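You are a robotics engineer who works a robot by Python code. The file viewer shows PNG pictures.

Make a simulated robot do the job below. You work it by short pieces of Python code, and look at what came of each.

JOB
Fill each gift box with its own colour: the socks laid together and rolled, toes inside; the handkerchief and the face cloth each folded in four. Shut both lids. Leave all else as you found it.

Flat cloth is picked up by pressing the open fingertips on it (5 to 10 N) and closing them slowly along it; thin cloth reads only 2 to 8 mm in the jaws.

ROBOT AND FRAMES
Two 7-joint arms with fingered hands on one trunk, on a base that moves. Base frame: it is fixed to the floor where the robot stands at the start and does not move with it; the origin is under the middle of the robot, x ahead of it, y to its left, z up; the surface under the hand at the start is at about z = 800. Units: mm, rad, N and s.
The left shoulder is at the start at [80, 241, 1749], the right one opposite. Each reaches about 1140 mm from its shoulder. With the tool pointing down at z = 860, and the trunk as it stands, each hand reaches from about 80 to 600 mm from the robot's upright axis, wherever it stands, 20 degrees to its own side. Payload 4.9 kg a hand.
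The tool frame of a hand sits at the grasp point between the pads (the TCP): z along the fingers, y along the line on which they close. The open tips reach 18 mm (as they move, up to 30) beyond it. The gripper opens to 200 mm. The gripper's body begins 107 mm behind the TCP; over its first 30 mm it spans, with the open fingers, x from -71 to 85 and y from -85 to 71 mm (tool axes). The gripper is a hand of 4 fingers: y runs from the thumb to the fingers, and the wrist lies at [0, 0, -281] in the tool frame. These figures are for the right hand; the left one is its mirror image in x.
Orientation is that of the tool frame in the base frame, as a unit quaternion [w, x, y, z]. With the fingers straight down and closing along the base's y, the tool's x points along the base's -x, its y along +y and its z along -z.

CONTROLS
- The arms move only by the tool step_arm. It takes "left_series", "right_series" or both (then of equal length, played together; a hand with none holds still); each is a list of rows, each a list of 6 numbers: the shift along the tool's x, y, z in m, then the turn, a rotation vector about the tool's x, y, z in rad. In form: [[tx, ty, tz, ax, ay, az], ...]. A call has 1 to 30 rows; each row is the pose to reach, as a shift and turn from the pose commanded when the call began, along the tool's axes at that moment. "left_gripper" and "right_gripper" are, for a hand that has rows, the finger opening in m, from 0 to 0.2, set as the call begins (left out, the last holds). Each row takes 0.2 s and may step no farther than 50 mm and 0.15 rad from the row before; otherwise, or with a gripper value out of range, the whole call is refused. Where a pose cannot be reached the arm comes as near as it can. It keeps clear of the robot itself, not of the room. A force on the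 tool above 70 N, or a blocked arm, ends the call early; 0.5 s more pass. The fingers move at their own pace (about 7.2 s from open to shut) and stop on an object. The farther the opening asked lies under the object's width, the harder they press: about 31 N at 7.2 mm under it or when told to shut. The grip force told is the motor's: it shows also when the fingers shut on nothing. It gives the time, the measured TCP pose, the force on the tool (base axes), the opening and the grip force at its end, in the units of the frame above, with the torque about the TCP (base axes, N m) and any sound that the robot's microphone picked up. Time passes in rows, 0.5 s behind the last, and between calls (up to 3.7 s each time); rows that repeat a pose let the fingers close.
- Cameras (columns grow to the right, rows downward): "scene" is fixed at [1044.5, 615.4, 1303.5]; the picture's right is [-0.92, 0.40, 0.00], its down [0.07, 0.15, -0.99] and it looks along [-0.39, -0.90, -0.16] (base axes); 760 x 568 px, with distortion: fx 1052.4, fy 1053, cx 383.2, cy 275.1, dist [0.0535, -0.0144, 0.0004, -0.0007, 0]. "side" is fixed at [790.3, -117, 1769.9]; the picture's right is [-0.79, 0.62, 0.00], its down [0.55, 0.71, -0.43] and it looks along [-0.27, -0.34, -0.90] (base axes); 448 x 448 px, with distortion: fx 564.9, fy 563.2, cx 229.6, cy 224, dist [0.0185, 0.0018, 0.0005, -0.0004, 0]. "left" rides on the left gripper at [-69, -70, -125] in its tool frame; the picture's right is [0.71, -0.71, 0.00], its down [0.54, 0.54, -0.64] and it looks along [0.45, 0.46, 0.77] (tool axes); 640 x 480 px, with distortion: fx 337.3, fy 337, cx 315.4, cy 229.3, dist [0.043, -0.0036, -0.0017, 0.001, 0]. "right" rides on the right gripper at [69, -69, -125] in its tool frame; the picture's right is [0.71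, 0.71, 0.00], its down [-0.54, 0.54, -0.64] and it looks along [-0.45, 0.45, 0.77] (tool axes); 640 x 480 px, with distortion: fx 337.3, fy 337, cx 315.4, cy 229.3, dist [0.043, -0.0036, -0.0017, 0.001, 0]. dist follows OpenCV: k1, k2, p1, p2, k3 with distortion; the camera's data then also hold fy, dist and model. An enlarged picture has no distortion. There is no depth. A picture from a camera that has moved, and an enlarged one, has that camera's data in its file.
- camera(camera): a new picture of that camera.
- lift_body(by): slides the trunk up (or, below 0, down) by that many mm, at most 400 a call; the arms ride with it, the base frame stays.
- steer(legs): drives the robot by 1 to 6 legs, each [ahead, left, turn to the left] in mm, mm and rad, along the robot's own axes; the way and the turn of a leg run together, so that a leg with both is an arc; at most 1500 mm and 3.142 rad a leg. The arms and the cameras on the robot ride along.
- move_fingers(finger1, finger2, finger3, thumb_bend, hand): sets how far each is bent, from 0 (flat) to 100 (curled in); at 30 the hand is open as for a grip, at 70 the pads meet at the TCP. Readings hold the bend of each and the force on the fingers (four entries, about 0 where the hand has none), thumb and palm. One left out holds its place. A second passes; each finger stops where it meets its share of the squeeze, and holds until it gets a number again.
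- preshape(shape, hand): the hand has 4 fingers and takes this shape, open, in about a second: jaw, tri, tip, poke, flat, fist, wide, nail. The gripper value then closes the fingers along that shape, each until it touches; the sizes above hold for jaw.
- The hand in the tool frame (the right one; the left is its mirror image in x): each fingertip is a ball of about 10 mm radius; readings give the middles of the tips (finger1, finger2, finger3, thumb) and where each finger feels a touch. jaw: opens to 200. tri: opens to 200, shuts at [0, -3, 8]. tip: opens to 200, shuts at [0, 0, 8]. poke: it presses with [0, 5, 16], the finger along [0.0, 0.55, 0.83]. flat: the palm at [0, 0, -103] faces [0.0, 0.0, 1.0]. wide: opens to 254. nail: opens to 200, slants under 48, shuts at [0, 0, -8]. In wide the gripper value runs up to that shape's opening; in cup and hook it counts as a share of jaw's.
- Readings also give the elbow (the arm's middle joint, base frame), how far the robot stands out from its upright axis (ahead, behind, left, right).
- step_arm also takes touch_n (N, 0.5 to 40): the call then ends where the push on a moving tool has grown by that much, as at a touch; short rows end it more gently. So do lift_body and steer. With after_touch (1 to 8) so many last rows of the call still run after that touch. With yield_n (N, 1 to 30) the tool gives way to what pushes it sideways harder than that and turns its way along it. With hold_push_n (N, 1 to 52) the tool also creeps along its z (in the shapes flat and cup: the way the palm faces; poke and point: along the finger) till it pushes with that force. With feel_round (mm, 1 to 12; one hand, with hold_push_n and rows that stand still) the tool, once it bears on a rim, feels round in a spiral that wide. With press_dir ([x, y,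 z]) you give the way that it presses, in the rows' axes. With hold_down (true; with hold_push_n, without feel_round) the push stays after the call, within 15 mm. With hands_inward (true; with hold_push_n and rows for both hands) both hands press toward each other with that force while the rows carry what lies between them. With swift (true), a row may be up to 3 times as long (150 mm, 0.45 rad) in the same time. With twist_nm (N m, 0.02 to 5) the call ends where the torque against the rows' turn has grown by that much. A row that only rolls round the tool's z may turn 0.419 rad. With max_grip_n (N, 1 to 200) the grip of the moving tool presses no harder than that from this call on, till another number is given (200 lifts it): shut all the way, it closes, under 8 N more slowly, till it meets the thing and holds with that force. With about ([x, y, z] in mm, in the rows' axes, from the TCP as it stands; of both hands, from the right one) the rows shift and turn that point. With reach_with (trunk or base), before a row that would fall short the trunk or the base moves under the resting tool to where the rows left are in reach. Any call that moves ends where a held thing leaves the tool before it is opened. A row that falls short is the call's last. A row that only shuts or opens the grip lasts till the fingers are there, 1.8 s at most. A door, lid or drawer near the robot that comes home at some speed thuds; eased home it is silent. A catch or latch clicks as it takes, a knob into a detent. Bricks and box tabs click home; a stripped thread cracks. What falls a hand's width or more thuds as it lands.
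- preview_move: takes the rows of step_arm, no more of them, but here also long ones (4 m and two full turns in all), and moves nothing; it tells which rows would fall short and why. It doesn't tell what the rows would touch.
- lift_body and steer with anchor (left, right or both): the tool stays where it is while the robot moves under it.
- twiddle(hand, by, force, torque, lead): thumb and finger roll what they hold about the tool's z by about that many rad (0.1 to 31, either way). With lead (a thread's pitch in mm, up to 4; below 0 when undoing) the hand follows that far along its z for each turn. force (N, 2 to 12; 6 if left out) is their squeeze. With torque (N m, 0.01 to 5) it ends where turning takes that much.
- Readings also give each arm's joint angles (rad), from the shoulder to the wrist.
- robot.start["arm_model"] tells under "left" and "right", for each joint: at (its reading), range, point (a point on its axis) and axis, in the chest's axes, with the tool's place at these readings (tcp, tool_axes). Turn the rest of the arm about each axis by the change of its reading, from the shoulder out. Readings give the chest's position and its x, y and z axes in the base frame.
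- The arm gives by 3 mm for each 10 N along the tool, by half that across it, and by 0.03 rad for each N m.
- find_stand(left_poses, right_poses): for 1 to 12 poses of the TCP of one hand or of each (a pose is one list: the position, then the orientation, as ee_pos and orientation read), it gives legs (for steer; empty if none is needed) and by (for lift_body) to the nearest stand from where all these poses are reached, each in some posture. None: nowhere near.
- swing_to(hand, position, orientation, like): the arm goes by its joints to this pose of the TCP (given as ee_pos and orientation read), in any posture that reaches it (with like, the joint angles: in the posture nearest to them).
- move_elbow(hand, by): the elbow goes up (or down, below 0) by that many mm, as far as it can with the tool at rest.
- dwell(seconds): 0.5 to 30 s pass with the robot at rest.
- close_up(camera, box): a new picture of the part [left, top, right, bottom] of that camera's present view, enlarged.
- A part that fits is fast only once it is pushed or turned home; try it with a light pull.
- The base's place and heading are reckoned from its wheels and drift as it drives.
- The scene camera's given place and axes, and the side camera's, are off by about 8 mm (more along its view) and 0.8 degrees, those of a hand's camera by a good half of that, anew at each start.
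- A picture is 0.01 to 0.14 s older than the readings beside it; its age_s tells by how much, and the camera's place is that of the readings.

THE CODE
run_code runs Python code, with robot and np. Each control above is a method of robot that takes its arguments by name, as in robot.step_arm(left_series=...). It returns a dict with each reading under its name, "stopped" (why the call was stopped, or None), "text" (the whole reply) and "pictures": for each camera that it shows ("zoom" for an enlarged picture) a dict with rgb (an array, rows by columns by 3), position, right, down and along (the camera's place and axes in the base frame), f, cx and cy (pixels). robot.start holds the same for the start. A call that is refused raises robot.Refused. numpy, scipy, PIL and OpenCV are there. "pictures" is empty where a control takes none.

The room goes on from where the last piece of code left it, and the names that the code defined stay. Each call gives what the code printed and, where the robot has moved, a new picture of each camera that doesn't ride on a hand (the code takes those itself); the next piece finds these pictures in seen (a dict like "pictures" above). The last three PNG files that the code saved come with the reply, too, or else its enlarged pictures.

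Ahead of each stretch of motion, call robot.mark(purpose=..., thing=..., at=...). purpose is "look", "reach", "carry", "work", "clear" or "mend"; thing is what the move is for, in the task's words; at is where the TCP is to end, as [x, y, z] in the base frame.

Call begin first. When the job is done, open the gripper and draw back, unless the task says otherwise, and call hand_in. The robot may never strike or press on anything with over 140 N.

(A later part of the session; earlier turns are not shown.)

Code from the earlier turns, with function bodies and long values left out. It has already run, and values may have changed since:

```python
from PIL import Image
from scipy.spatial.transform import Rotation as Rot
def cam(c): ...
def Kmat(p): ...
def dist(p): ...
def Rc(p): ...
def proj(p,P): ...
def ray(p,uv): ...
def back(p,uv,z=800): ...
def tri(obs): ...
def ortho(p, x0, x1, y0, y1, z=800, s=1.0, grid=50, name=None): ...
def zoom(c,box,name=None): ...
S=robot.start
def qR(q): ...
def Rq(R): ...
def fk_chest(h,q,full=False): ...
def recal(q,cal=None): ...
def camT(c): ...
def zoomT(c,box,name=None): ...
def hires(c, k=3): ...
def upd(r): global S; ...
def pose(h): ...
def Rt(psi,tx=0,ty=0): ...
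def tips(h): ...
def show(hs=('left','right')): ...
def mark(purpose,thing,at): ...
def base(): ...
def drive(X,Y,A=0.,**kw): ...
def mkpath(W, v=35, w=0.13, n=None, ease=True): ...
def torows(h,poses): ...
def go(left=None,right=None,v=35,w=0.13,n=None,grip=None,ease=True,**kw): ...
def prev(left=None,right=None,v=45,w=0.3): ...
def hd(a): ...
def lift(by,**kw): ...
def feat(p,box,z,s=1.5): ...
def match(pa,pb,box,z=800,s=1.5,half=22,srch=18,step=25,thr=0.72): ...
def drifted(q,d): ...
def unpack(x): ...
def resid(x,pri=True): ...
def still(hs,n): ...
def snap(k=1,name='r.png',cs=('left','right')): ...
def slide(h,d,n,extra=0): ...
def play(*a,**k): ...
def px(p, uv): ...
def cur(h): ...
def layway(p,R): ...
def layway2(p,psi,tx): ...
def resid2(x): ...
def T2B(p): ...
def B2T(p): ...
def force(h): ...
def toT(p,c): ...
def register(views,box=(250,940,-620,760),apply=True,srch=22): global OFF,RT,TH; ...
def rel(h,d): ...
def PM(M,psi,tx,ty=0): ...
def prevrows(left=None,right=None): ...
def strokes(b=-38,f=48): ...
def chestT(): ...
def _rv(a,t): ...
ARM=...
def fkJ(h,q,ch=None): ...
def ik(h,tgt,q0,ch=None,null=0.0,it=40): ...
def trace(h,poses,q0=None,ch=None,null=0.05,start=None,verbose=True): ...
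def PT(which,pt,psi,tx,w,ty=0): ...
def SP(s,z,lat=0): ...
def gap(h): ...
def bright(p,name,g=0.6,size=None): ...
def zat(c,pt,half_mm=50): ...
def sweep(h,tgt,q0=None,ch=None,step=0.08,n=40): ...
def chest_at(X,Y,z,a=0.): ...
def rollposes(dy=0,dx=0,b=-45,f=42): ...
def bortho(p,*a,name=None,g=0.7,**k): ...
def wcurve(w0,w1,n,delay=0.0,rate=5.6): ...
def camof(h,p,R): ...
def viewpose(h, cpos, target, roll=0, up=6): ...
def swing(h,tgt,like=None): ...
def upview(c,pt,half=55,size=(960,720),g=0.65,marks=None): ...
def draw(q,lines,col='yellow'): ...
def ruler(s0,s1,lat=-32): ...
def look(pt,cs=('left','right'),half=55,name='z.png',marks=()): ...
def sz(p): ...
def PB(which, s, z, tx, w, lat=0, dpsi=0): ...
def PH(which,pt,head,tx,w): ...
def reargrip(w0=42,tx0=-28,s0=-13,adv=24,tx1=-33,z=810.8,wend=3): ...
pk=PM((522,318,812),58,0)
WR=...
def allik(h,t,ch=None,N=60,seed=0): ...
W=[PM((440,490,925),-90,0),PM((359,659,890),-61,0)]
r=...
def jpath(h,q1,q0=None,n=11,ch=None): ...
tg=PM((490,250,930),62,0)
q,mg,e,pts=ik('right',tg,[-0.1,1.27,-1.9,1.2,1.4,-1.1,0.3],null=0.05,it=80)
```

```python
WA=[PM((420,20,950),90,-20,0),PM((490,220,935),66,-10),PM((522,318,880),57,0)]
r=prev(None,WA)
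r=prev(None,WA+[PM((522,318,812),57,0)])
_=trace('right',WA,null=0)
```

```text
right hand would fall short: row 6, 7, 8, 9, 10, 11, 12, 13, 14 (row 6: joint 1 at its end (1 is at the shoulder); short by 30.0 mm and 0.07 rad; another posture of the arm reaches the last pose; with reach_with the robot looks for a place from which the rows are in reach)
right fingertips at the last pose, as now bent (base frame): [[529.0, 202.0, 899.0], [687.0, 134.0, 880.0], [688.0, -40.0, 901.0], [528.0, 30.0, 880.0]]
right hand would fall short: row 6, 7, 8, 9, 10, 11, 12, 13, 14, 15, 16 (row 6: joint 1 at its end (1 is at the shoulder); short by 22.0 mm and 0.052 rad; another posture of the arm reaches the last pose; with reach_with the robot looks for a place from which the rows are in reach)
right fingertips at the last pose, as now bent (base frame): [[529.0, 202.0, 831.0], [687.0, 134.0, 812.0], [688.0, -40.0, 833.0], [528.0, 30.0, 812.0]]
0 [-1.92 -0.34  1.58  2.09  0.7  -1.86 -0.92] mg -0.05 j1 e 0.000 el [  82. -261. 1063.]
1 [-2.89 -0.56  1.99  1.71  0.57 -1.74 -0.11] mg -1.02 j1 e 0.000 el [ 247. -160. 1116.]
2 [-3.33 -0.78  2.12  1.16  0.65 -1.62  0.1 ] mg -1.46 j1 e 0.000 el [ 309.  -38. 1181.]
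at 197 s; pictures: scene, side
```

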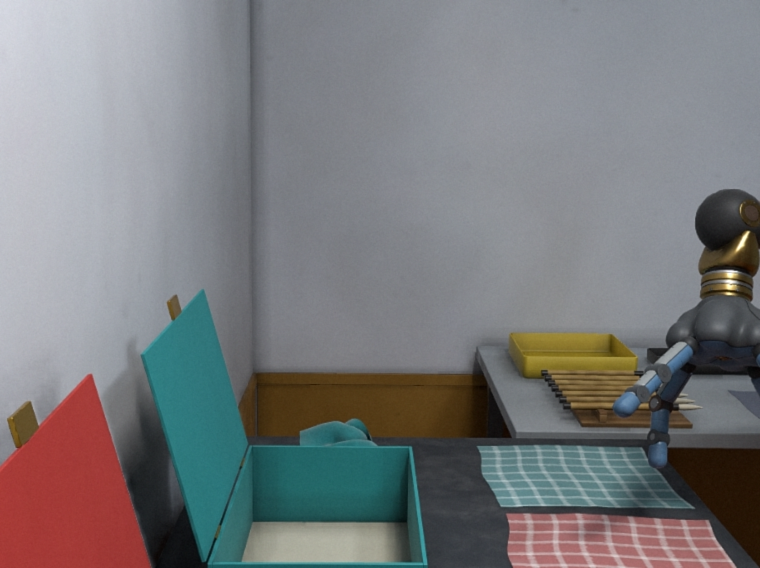

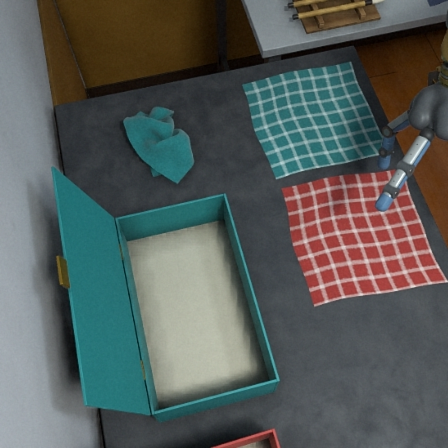

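```python
def jdev(h,q1,q0=None,ch=None):
    q0=np.array(S[h+'_joint angles'] if q0 is None else q0);a=fkJ(h,q0,ch)[0];b=fkJ(h,q1,ch)[0];u=(b-a)/np.linalg.norm(b-a);D=[];lo=[];mx=[]
    for f in np.linspace(0,1,21):
        p,R,J,pts=fkJ(h,q0*(1-f)+np.asarray(q1)*f,ch);s=np.clip((p-a)@u,0,np.linalg.norm(b-a));D.append(np.linalg.norm(p-a-u*s))
        T=np.array([p+R@np.array(v) for v in [(156,0,-13),(-156,0,-13),(0,100,18),(0,-100,18)]]);lo.append(T[:,2].min());mx.append(T[:,0].max())
    return round(max(D)),round(min(lo)),round(max(mx))
tg=PM((515,305,915),58,0)
q,mg,e,pts=ik('right',tg,[-0.1,1.27,-1.9,1.2,1.4,-1.1,0.3],null=0.05,it=80)
for k,qq,m,j,el in sweep('right',tg,q0=q,n=40)[32::3]: print(k,qq.round(2),round(m,2),j,el.round(),jdev('right',qq))
```

```text
-8 [-0.18  1.54 -2.22  1.29  1.74 -0.93  0.41] 0.34 3 [ 425.  -21. 1443.] (649, 817, 647)
-5 [-0.12  1.45 -2.09  1.29  1.6  -1.04  0.42] 0.48 3 [ 426.  -42. 1412.] (593, 813, 647)
-2 [-0.08  1.36 -1.95  1.29  1.47 -1.15  0.42] 0.61 3 [ 422.  -60. 1378.] (535, 808, 647)
2 [-0.04  1.24 -1.77  1.29  1.3  -1.29  0.39] 0.72 6 [ 409.  -76. 1329.] (459, 799, 647)
5 [-0.02  1.14 -1.64  1.29  1.17 -1.39  0.35] 0.62 6 [ 395.  -82. 1293.] (406, 793, 647)
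8 [-0.03  1.04 -1.5   1.29  1.04 -1.49  0.3 ] 0.52 6 [ 377.  -82. 1259.] (356, 784, 647)
11 [-0.04  0.94 -1.35  1.29  0.91 -1.57  0.25] 0.43 6 [ 357.  -78. 1229.] (314, 776, 647)
14 [-0.08  0.85 -1.2   1.29  0.78 -1.65  0.18] 0.36 6 [ 335.  -69. 1202.] (280, 766, 647)
17 [-0.13  0.78 -1.04  1.29  0.66 -1.71  0.11] 0.3 6 [ 313.  -56. 1180.] (257, 757, 647)
20 [-0.2   0.71 -0.88  1.29  0.54 -1.76  0.04] 0.25 6 [ 292.  -42. 1163.] (239, 746, 647)
23 [-0.28  0.66 -0.71  1.29  0.42 -1.79 -0.03] 0.21 6 [ 271.  -26. 1150.] (227, 737, 647)
26 [-0.37  0.62 -0.54  1.29  0.31 -1.82 -0.1 ] 0.19 6 [ 253.  -10. 1140.] (215, 729, 647)
29 [-0.47  0.59 -0.36  1.29  0.21 -1.84 -0.17] 0.17 6 [ 235.    7. 1134.] (204, 722, 647)
32 [-0.58  0.57 -0.19  1.29  0.11 -1.85 -0.24] 0.16 6 [ 219.   24. 1130.] (192, 719, 647)
35 [-0.69  0.57 -0.01  1.29  0.01 -1.85 -0.31] 0.16 6 [ 204.   41. 1129.] (180, 716, 647)
38 [-0.8   0.57  0.17  1.29 -0.09 -1.85 -0.37] 0.16 6 [ 189.   59. 1130.] (169, 717, 647)
at 197 s; pictures: none, as the robot has not moved
```

```python
def fromW(wr,psi,zt):
    z=np.array(zt,float);z/=np.linalg.norm(z);y=hd(psi);y=y-z*(y@z);y/=np.linalg.norm(y);R=np.array([np.cross(y,z),y,z]).T
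    return np.array(wr)+281*z,R
for rad in (330,300,360):
    WA=[fromW((rad-8,-150,1195),100,(.28,.35,-.9)),fromW((rad-8,0,1195),85,(.3,.3,-.9)),fromW((rad+60,160,1195),68,(.25,.25,-.93)),PM((522,318,880),57,0)]
    print(rad,[w[0].round() for w in WA]);r=prev(None,WA)
```

```text
330 [array([400., -52., 943.]), array([407.,  85., 941.]), array([461., 231., 932.]), array([522., 318., 888.])]
every row is in reach
right fingertips at the last pose, as now bent (base frame): [[529.0, 202.0, 899.0], [687.0, 134.0, 880.0], [688.0, -40.0, 901.0], [528.0, 30.0, 880.0]]
300 [array([370., -52., 943.]), array([377.,  85., 941.]), array([431., 231., 932.]), array([522., 318., 888.])]
every row is in reach
right fingertips at the last pose, as now bent (base frame): [[529.0, 202.0, 899.0], [687.0, 134.0, 880.0], [688.0, -40.0, 901.0], [528.0, 30.0, 880.0]]
360 [array([430., -52., 943.]), array([437.,  85., 941.]), array([491., 231., 932.]), array([522., 318., 888.])]
every row is in reach
right fingertips at the last pose, as now bent (base frame): [[529.0, 202.0, 899.0], [687.0, 134.0, 880.0], [688.0, -40.0, 901.0], [528.0, 30.0, 880.0]]
at 197 s; pictures: scene, side
```

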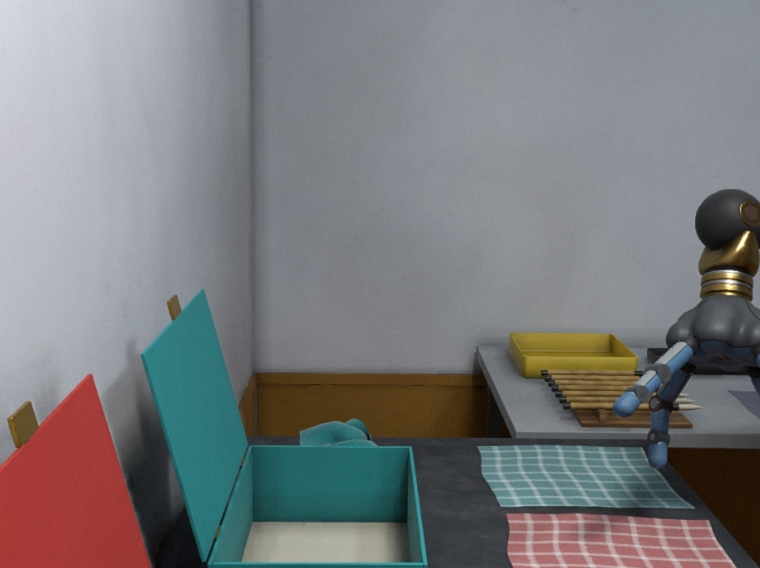

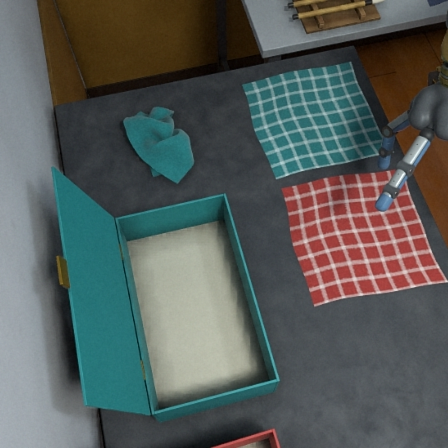

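```python
rad=335
WA=[fromW((rad-8,-150,1195),100,(.28,.35,-.9)),fromW((rad-8,0,1195),85,(.3,.3,-.9)),fromW((rad+60,160,1195),70,(.25,.25,-.93)),PM((528,320,872),62,0)]
mark('reach','teal socks: the roll',WA[-1][0])
r=go(None,WA,v=40,grip={'right':118},max_grip_n=12)
show(['right'])
P=snap(3)
Z=look((525,320,815),half=85)
```

```text
t 201.3 stopped None
right [528.2 319.1 879.8] psi 61.9 z [ 0.  0. -1.] F [ 0.  -1.7  0.7] w 117.7 gf 0.1 ff [0.0, 0.0, 0.1, 0.1, 0.0, 0.1]
   tips [[143.8, -0.8, -11.3], [-0.1, 67.4, 8.3], [-146.5, 0.3, -13.0], [0.5, -69.5, 7.9]] q [-1.114, 0.696, 0.77, 1.143, -0.461, -1.665, -0.654] el [ 154.  125. 1159.]
at 201 s; pictures: scene, side, r.png, z.png
```

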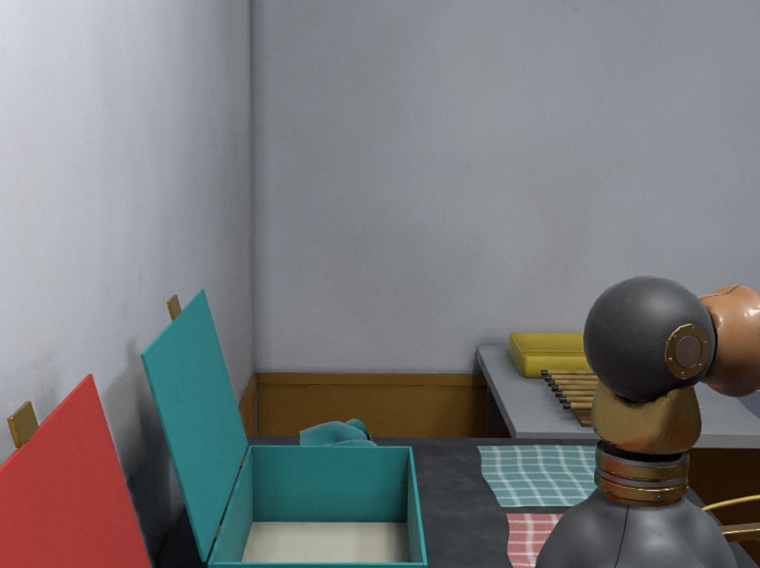

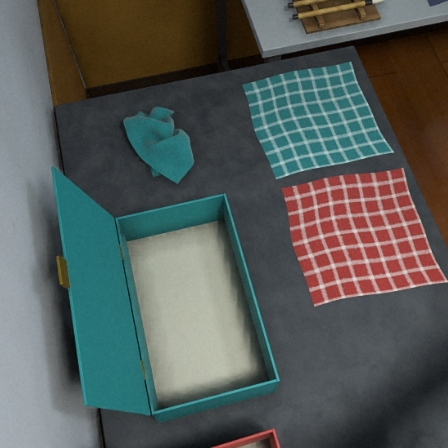

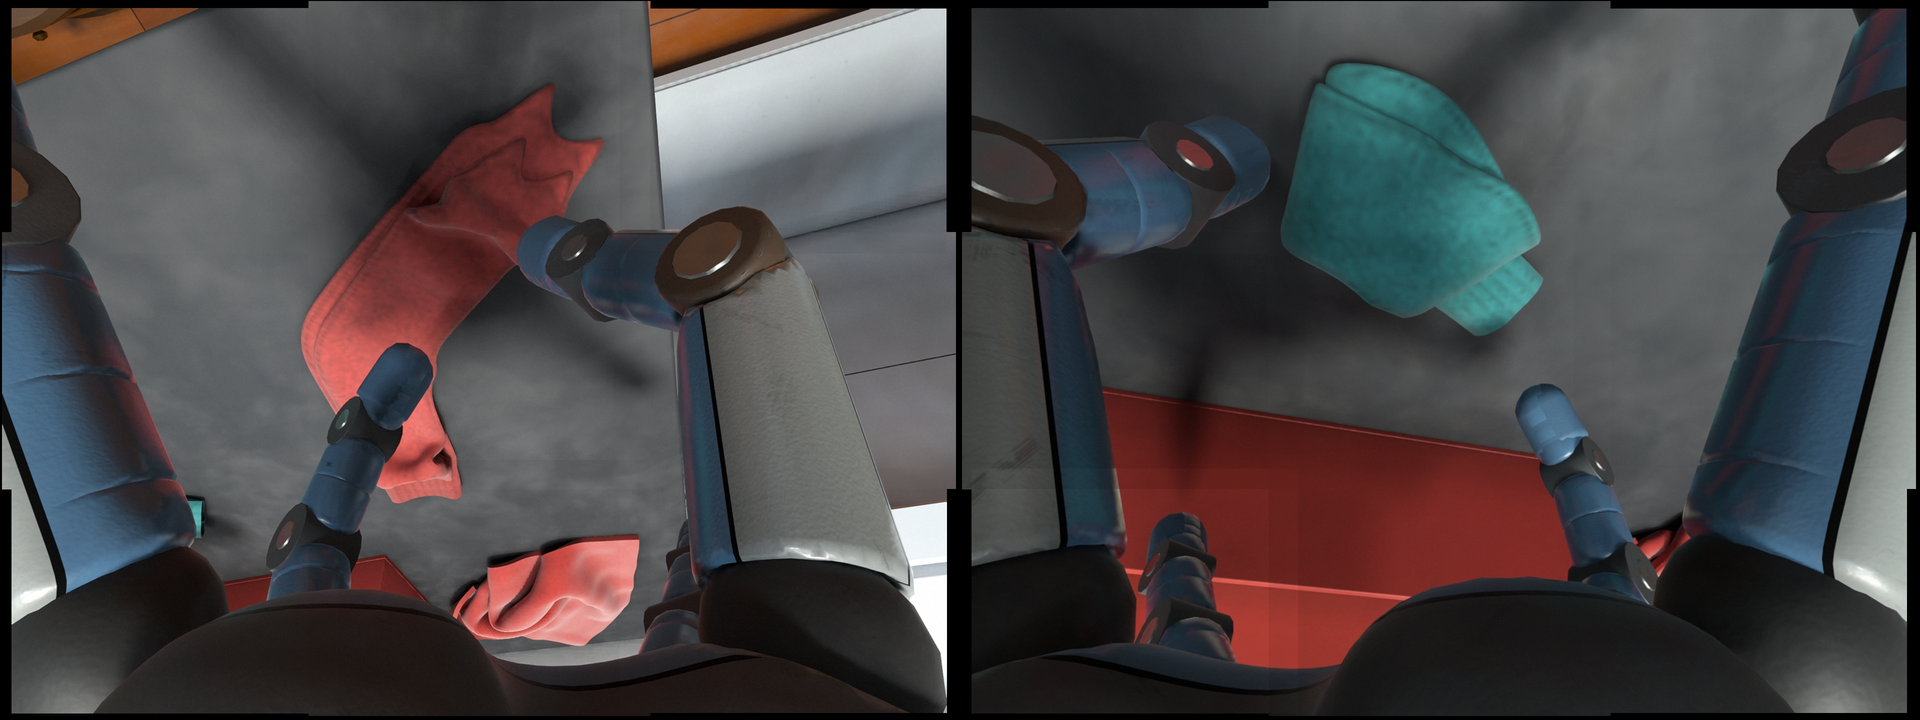

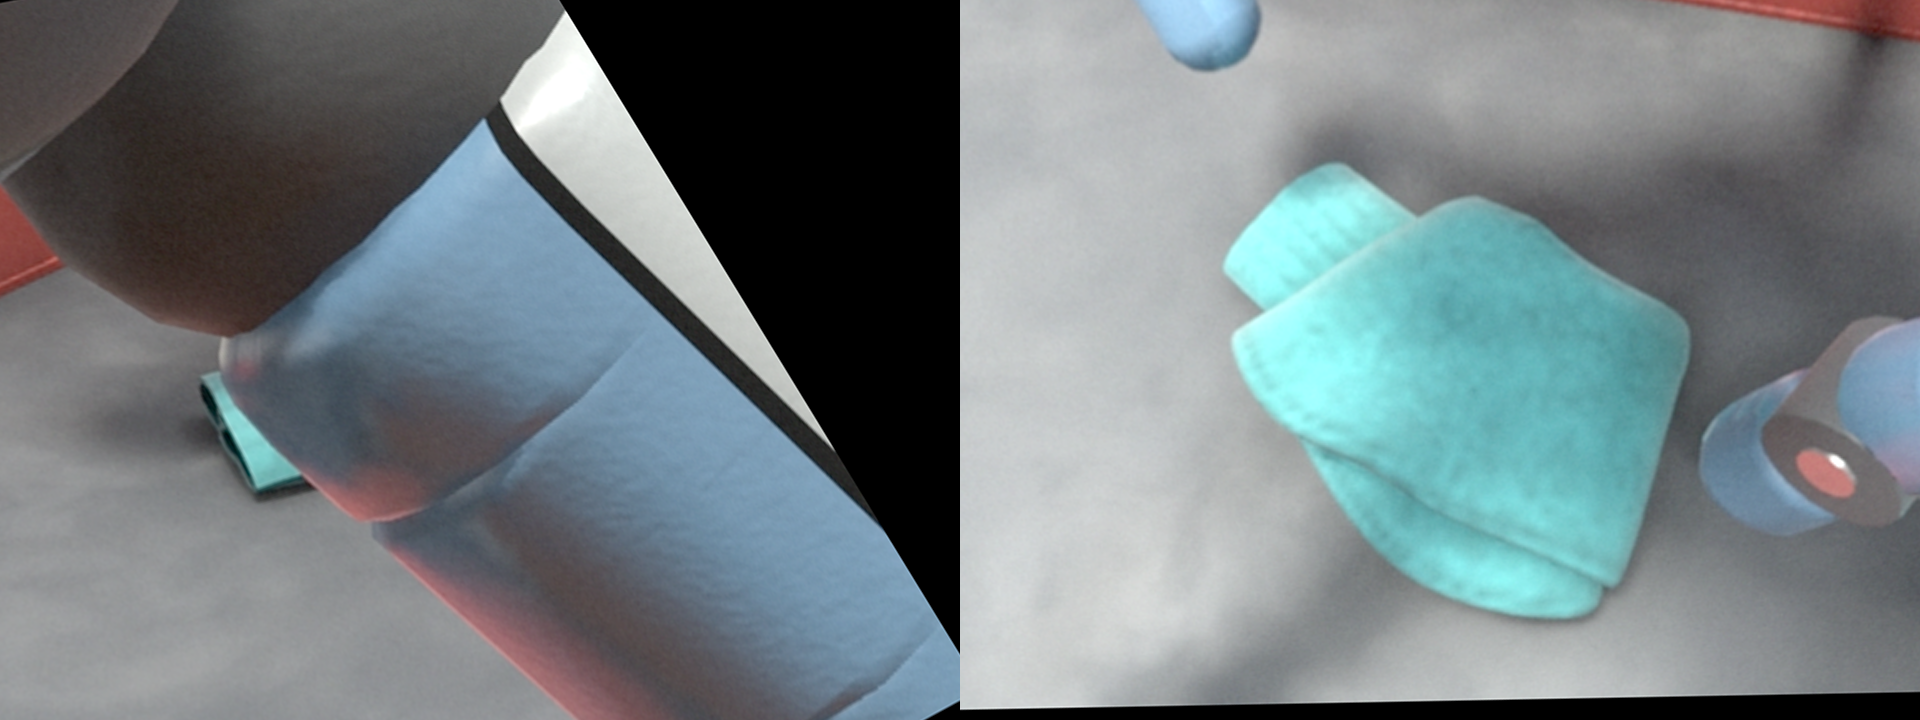

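```python
c0=np.array([526.5,320.5,811.5]);u=hd(63)
mark('reach','teal socks: grip the roll',c0)
r=go(None,[PM(c0+[0,0,25],63,0),PM(c0,63,0)],v=22,grip={'right':126})
print(force('right'),tips('right').round())
rows=[PM(c0-u*25*min(1,(i+1)/9),63,0) for i in range(17)]
r=play({'right':rows},grip={'right':28})
show(['right']);print(gap('right'))
Z=look((520,310,820),cs=('right',),half=75)
```

```text
[0.82768934 1.34719351 0.8       ] [[399. 385. 831.]
 [560. 384. 812.]
 [657. 253. 832.]
 [494. 256. 811.]]
stopped in row 10 (right hand): the held thing left the tool; the commanded pose is now the measured one
t 204.8 stopped stopped in row 10 (right hand): the held thing left the tool; the commanded pose is now the measured one
right [514.5 296.9 819.7] psi 62.8 z [-0.  0. -1.] F [0.4 1.1 2.5] w 30.6 gf 7.8 ff [0.1, 0.0, 0.0, 0.0, 0.1, 0.1]
   tips [[134.2, -0.3, -3.2], [0.2, 20.4, 4.8], [-139.6, -0.4, -9.1], [-0.6, -17.7, 5.0]] q [-1.122, 0.628, 0.799, 1.11, -0.431, -1.573, -0.668] el [ 143.  105. 1138.]
38.1
at 205 s; pictures: scene, side, z.png
```

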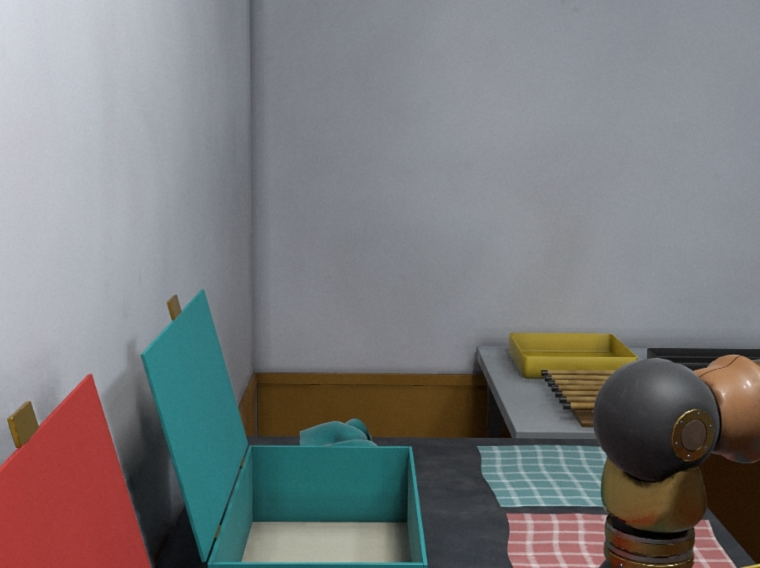

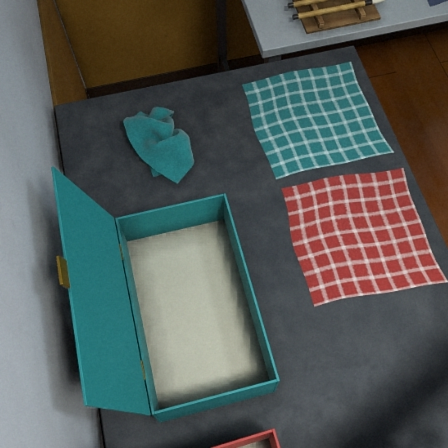

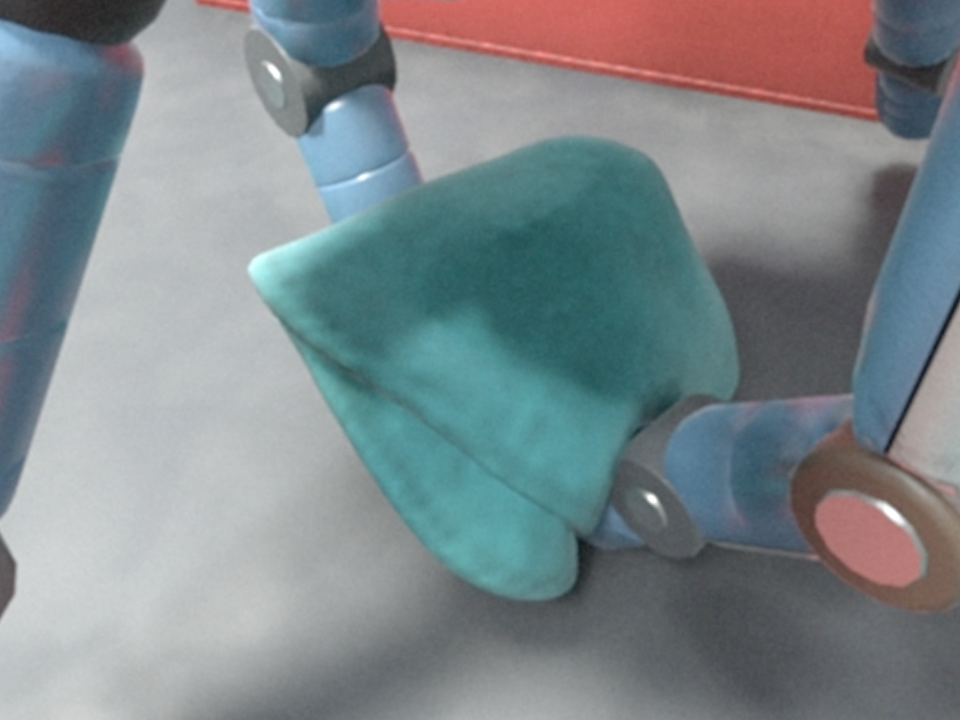

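```python
p,R=cur('right')
W=[PM((515,295,850),63,0),PM((540,250,935),58,0)]
mark('carry','teal socks: into the teal box',W[-1][0])
r=go(None,W,v=22)
show(['right']);print(gap('right'))
c=tips('right')[[1,3]].mean(0)
Z=look(c+[0,0,5],cs=('right','scene'),half=75)
P=snap(1)
```

```text
t 207.1 stopped None
right [539.9 250.  943.2] psi 57.9 z [ 0.  0. -1.] F [ 1.3  2.5 -2.7] w 27.4 gf 0.1 ff [0.0, 0.0, 0.0, 0.0, 0.0, 0.0]
   tips [[146.7, -0.7, -14.1], [0.5, 24.2, 7.9], [-145.1, 1.0, -13.1], [-0.2, -24.0, 9.2]] q [-1.107, 0.653, 0.792, 1.398, -0.464, -1.848, -0.721] el [ 151.  111. 1145.]
48.2
at 207 s; pictures: scene, side, z.png, r.png
```

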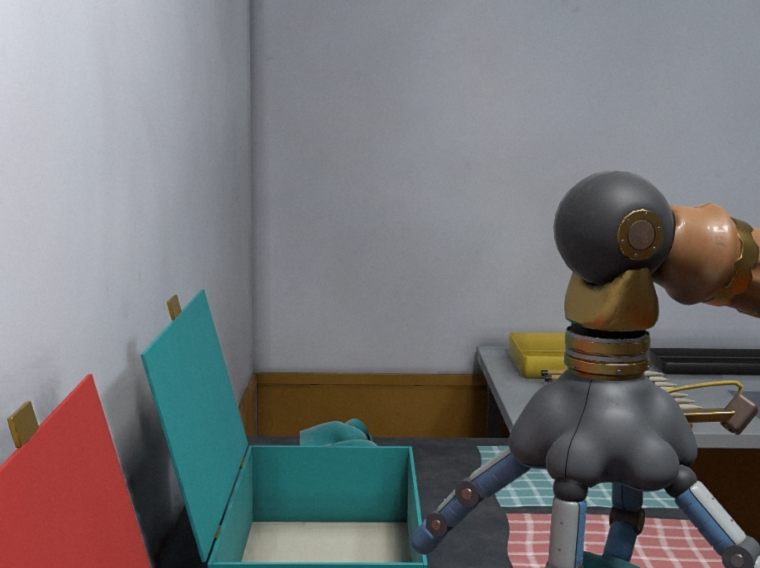

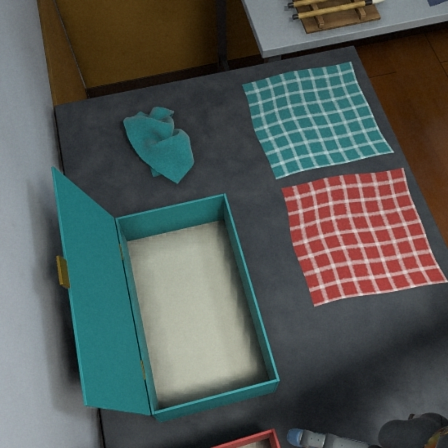

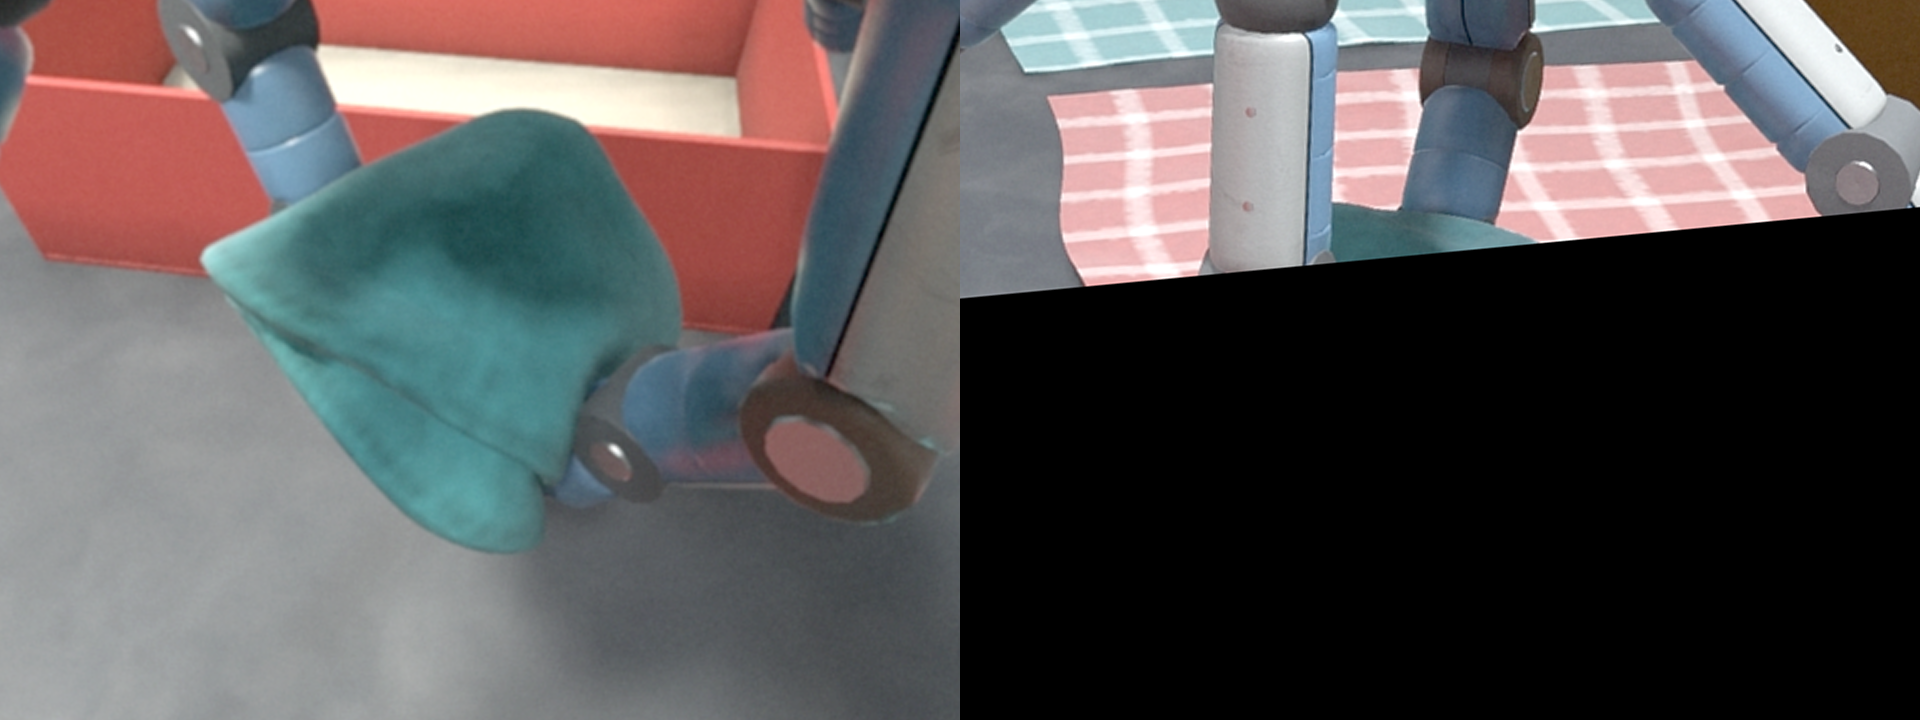

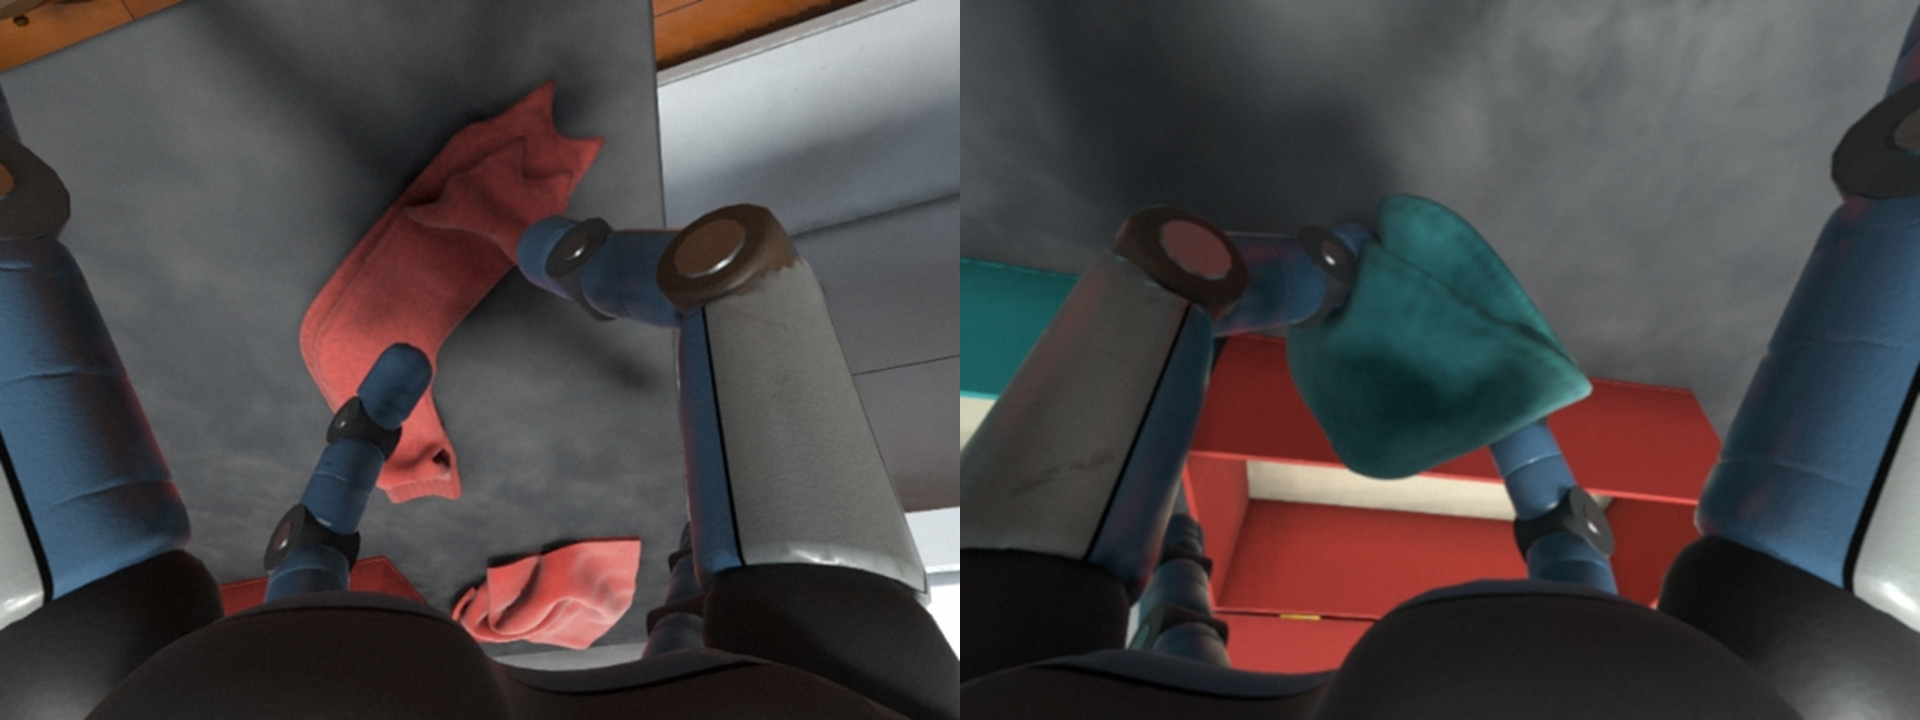

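```python
W=[PM((610,150,975),54,-5),PM((690,40,985),48,-8)]
r=prev(None,W)
mark('carry','teal socks: into the teal box',W[-1][0])
r=go(None,W,v=30,grip={'right':15},max_grip_n=8)
show(['right']);print(gap('right'),S['right_bend'])
c=tips('right')[[1,3]].mean(0)
Z=look(c+[0,0,20],cs=('right','scene'),half=110)
```

```text
every row is in reach
right fingertips at the last pose, as now bent (base frame): [[587.0, -107.0, 1006.0], [671.0, -229.0, 989.0], [707.0, -373.0, 1006.0], [628.0, -249.0, 981.0]]
t 209.9 stopped None
right [689.   39.1 993.2] psi 48.0 z [ 0.1   0.1  -0.99] F [ 1.   0.8 -0.1] w 15.1 gf 0.1 ff [0.1, 0.0, 0.0, 0.0, 0.1, 0.0]
   tips [[145.0, 0.5, -11.3], [-0.3, 17.2, 8.1], [-145.4, 0.2, -12.9], [0.0, -16.8, 8.0]] q [-0.719, 0.749, 0.843, 1.398, -0.442, -1.815, -0.97] el [ 257.   51. 1174.]
34.0 [0.0, 67.0, 0.0, 67.0]
at 210 s; pictures: scene, side, z.png
```

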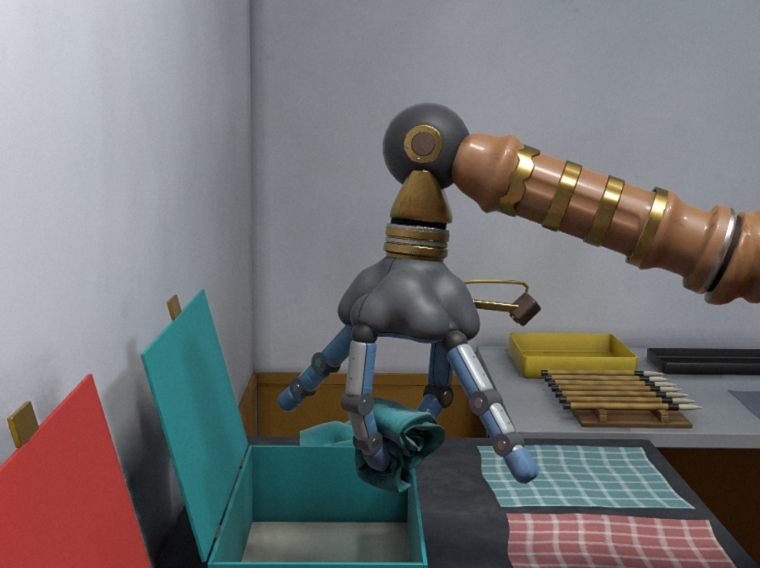

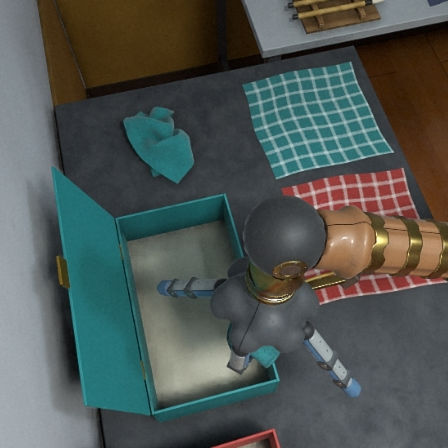

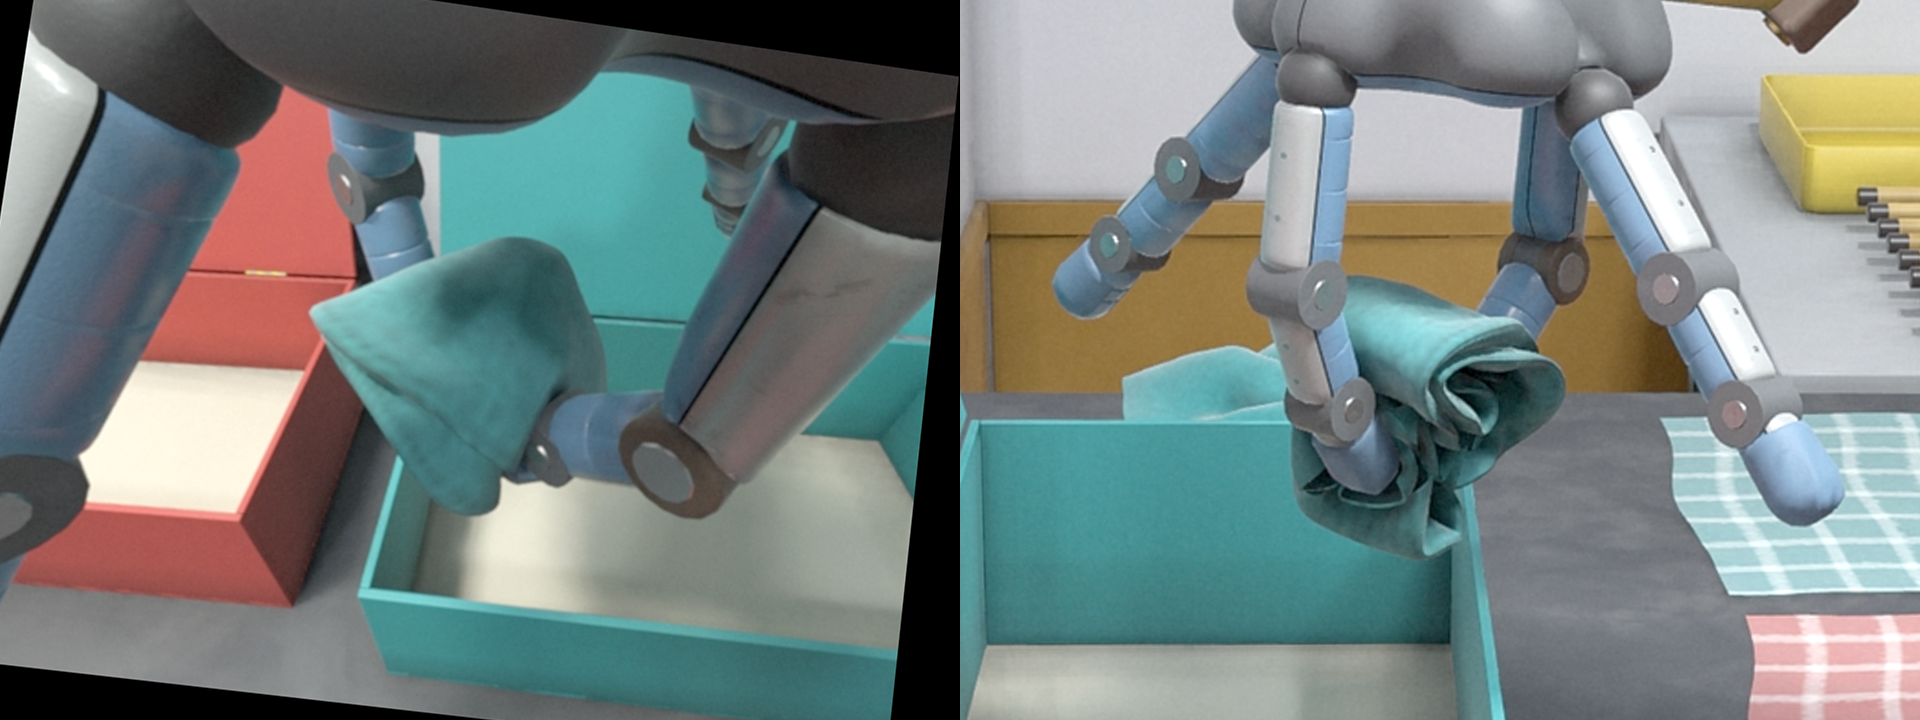

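```python
r=upd(robot.move_fingers(finger1=50,finger3=46,hand='right'))
show(['right']);print(gap('right'),S['right_bend'],S['right_shape'])
c=tips('right')[[1,3]].mean(0)
Z=look(c+[0,0,35],cs=('side','scene'),half=110)
```

```text
t 211.3 stopped None
right [688.9  39.2 992.9] psi 48.0 z [ 0.1   0.1  -0.99] F [1.  0.7 0. ] w 112.7 gf 0.0 ff [0.1, 0.1, 0.0, 0.0, 0.1, 0.0]
   tips [[126.2, -0.3, 2.1], [-0.4, 18.1, 8.7], [-127.3, -0.3, 1.0], [0.0, -16.8, 8.0]] q [-0.719, 0.749, 0.843, 1.398, -0.442, -1.815, -0.97] el [ 257.   51. 1174.]
34.9 [18.0, 67.0, 17.0, 67.0] fingers
at 211 s; pictures: scene, side, z.png
```

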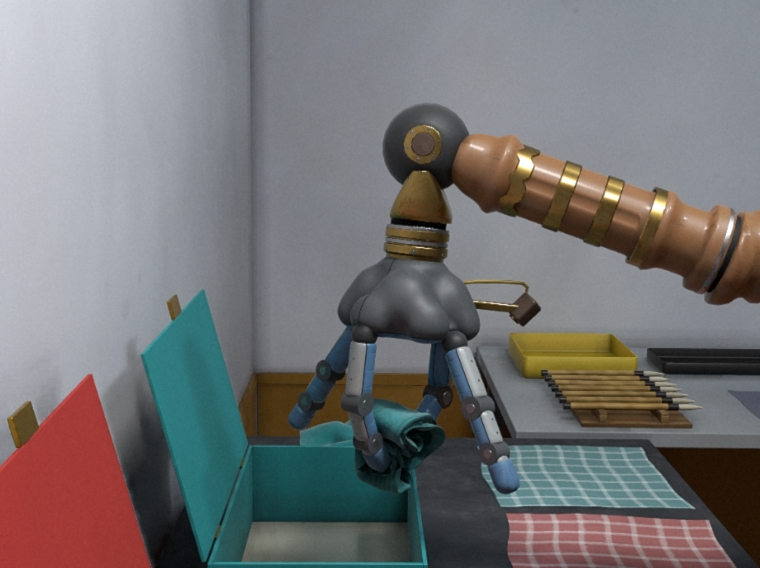

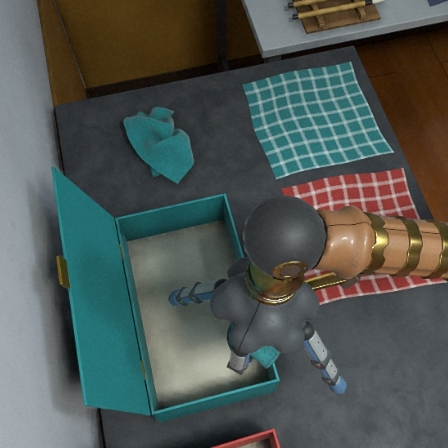

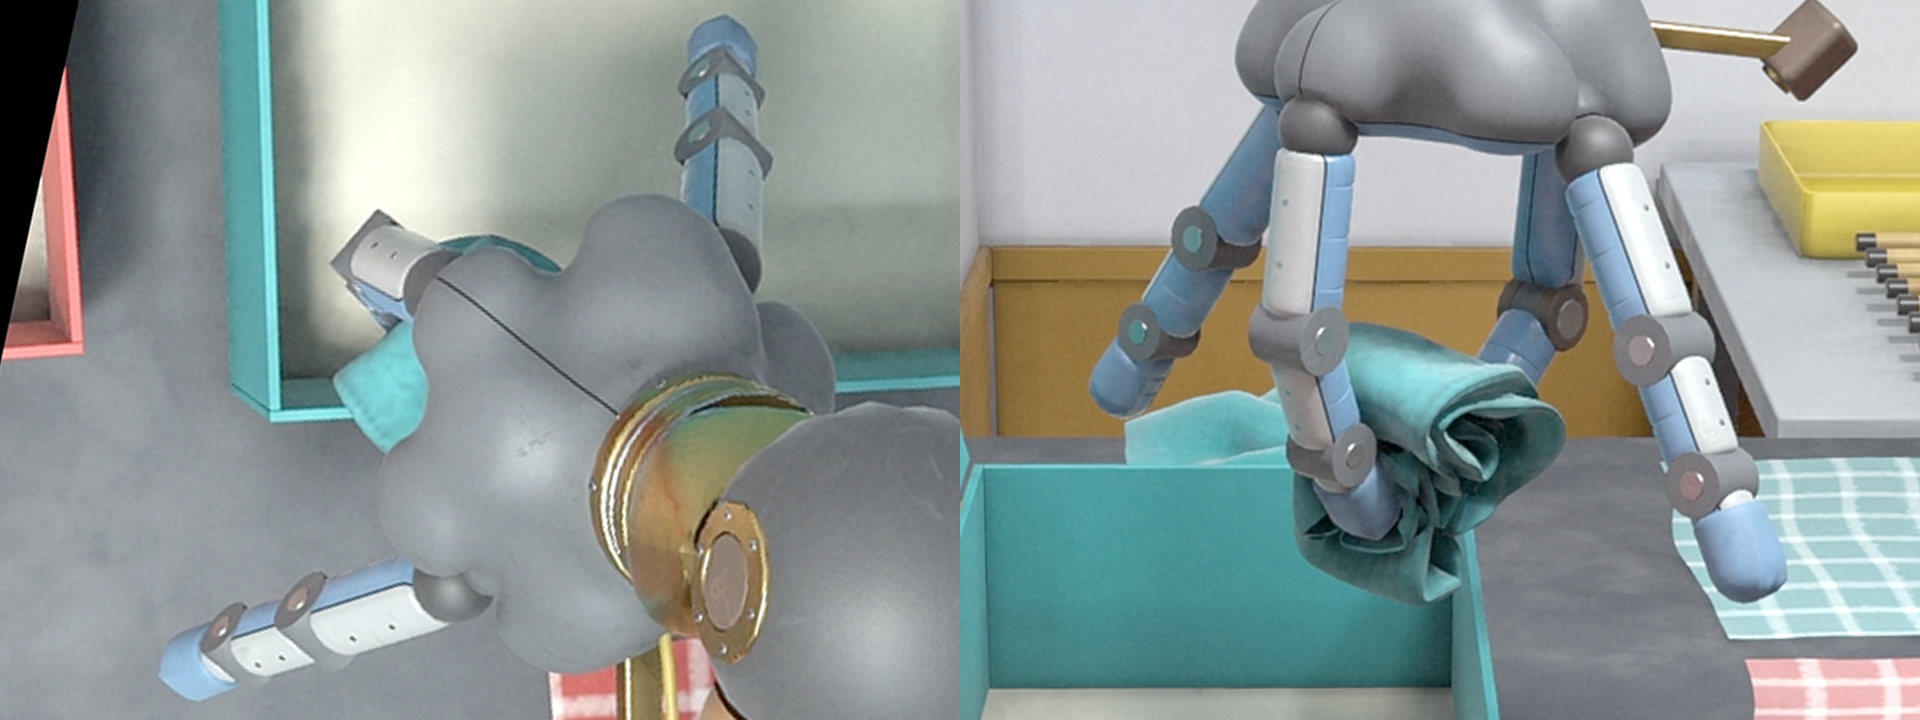

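```python
def Rlean(psi,head,ang):
    # hand at yaw psi whose body leans by ang toward the heading head
    return Rot.from_rotvec(np.cross([0,0,1.],hd(head))*np.radians(ang)).as_matrix()@Rt(psi,0,0)
def PL(M,psi,head,ang):
    R=Rlean(psi,head,ang);return (np.asarray(M,float)-8*R[:,2],R)
W=[PL((745,2,955),45,-100,10)]
r=prev(None,W+[PL((751,-2,826),45,-100,10)])
mark('carry','teal socks: into the teal box',W[-1][0])
r=go(None,W,v=15)
show(['right']);print(gap('right'),S['right_bend'])
P=snap(3)
a=bortho(P['right'],620,900,-280,180,z=894,s=2,grid=50);b=bortho(hires('side',3),620,900,-280,180,z=894,s=2,grid=50)
Image.fromarray(np.hstack([a,b])).save('o.png')
```

```text
every row is in reach
right fingertips at the last pose, as now bent (base frame): [[642.0, -186.0, 845.0], [706.0, -296.0, 829.0], [735.0, -421.0, 821.0], [673.0, -308.0, 824.0]]
t 213.2 stopped None
right [745.    1.  962.8] psi 45.7 z [ 0.03  0.17 -0.99] F [ 1.7  0.5 -0.7] w 83.9 gf 0.0 ff [0.0, 0.1, 0.0, 0.0, 0.0, 0.1]
   tips [[96.2, -0.4, 13.0], [-0.4, 18.1, 8.7], [-107.1, 0.1, 11.4], [0.0, -16.8, 8.0]] q [-0.511, 0.874, 0.84, 1.068, -0.438, -1.714, -0.97] el [ 322.   11. 1218.]
34.9 [34.0, 67.0, 31.0, 67.0]
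at 213 s; pictures: scene, side, r.png, o.png
```

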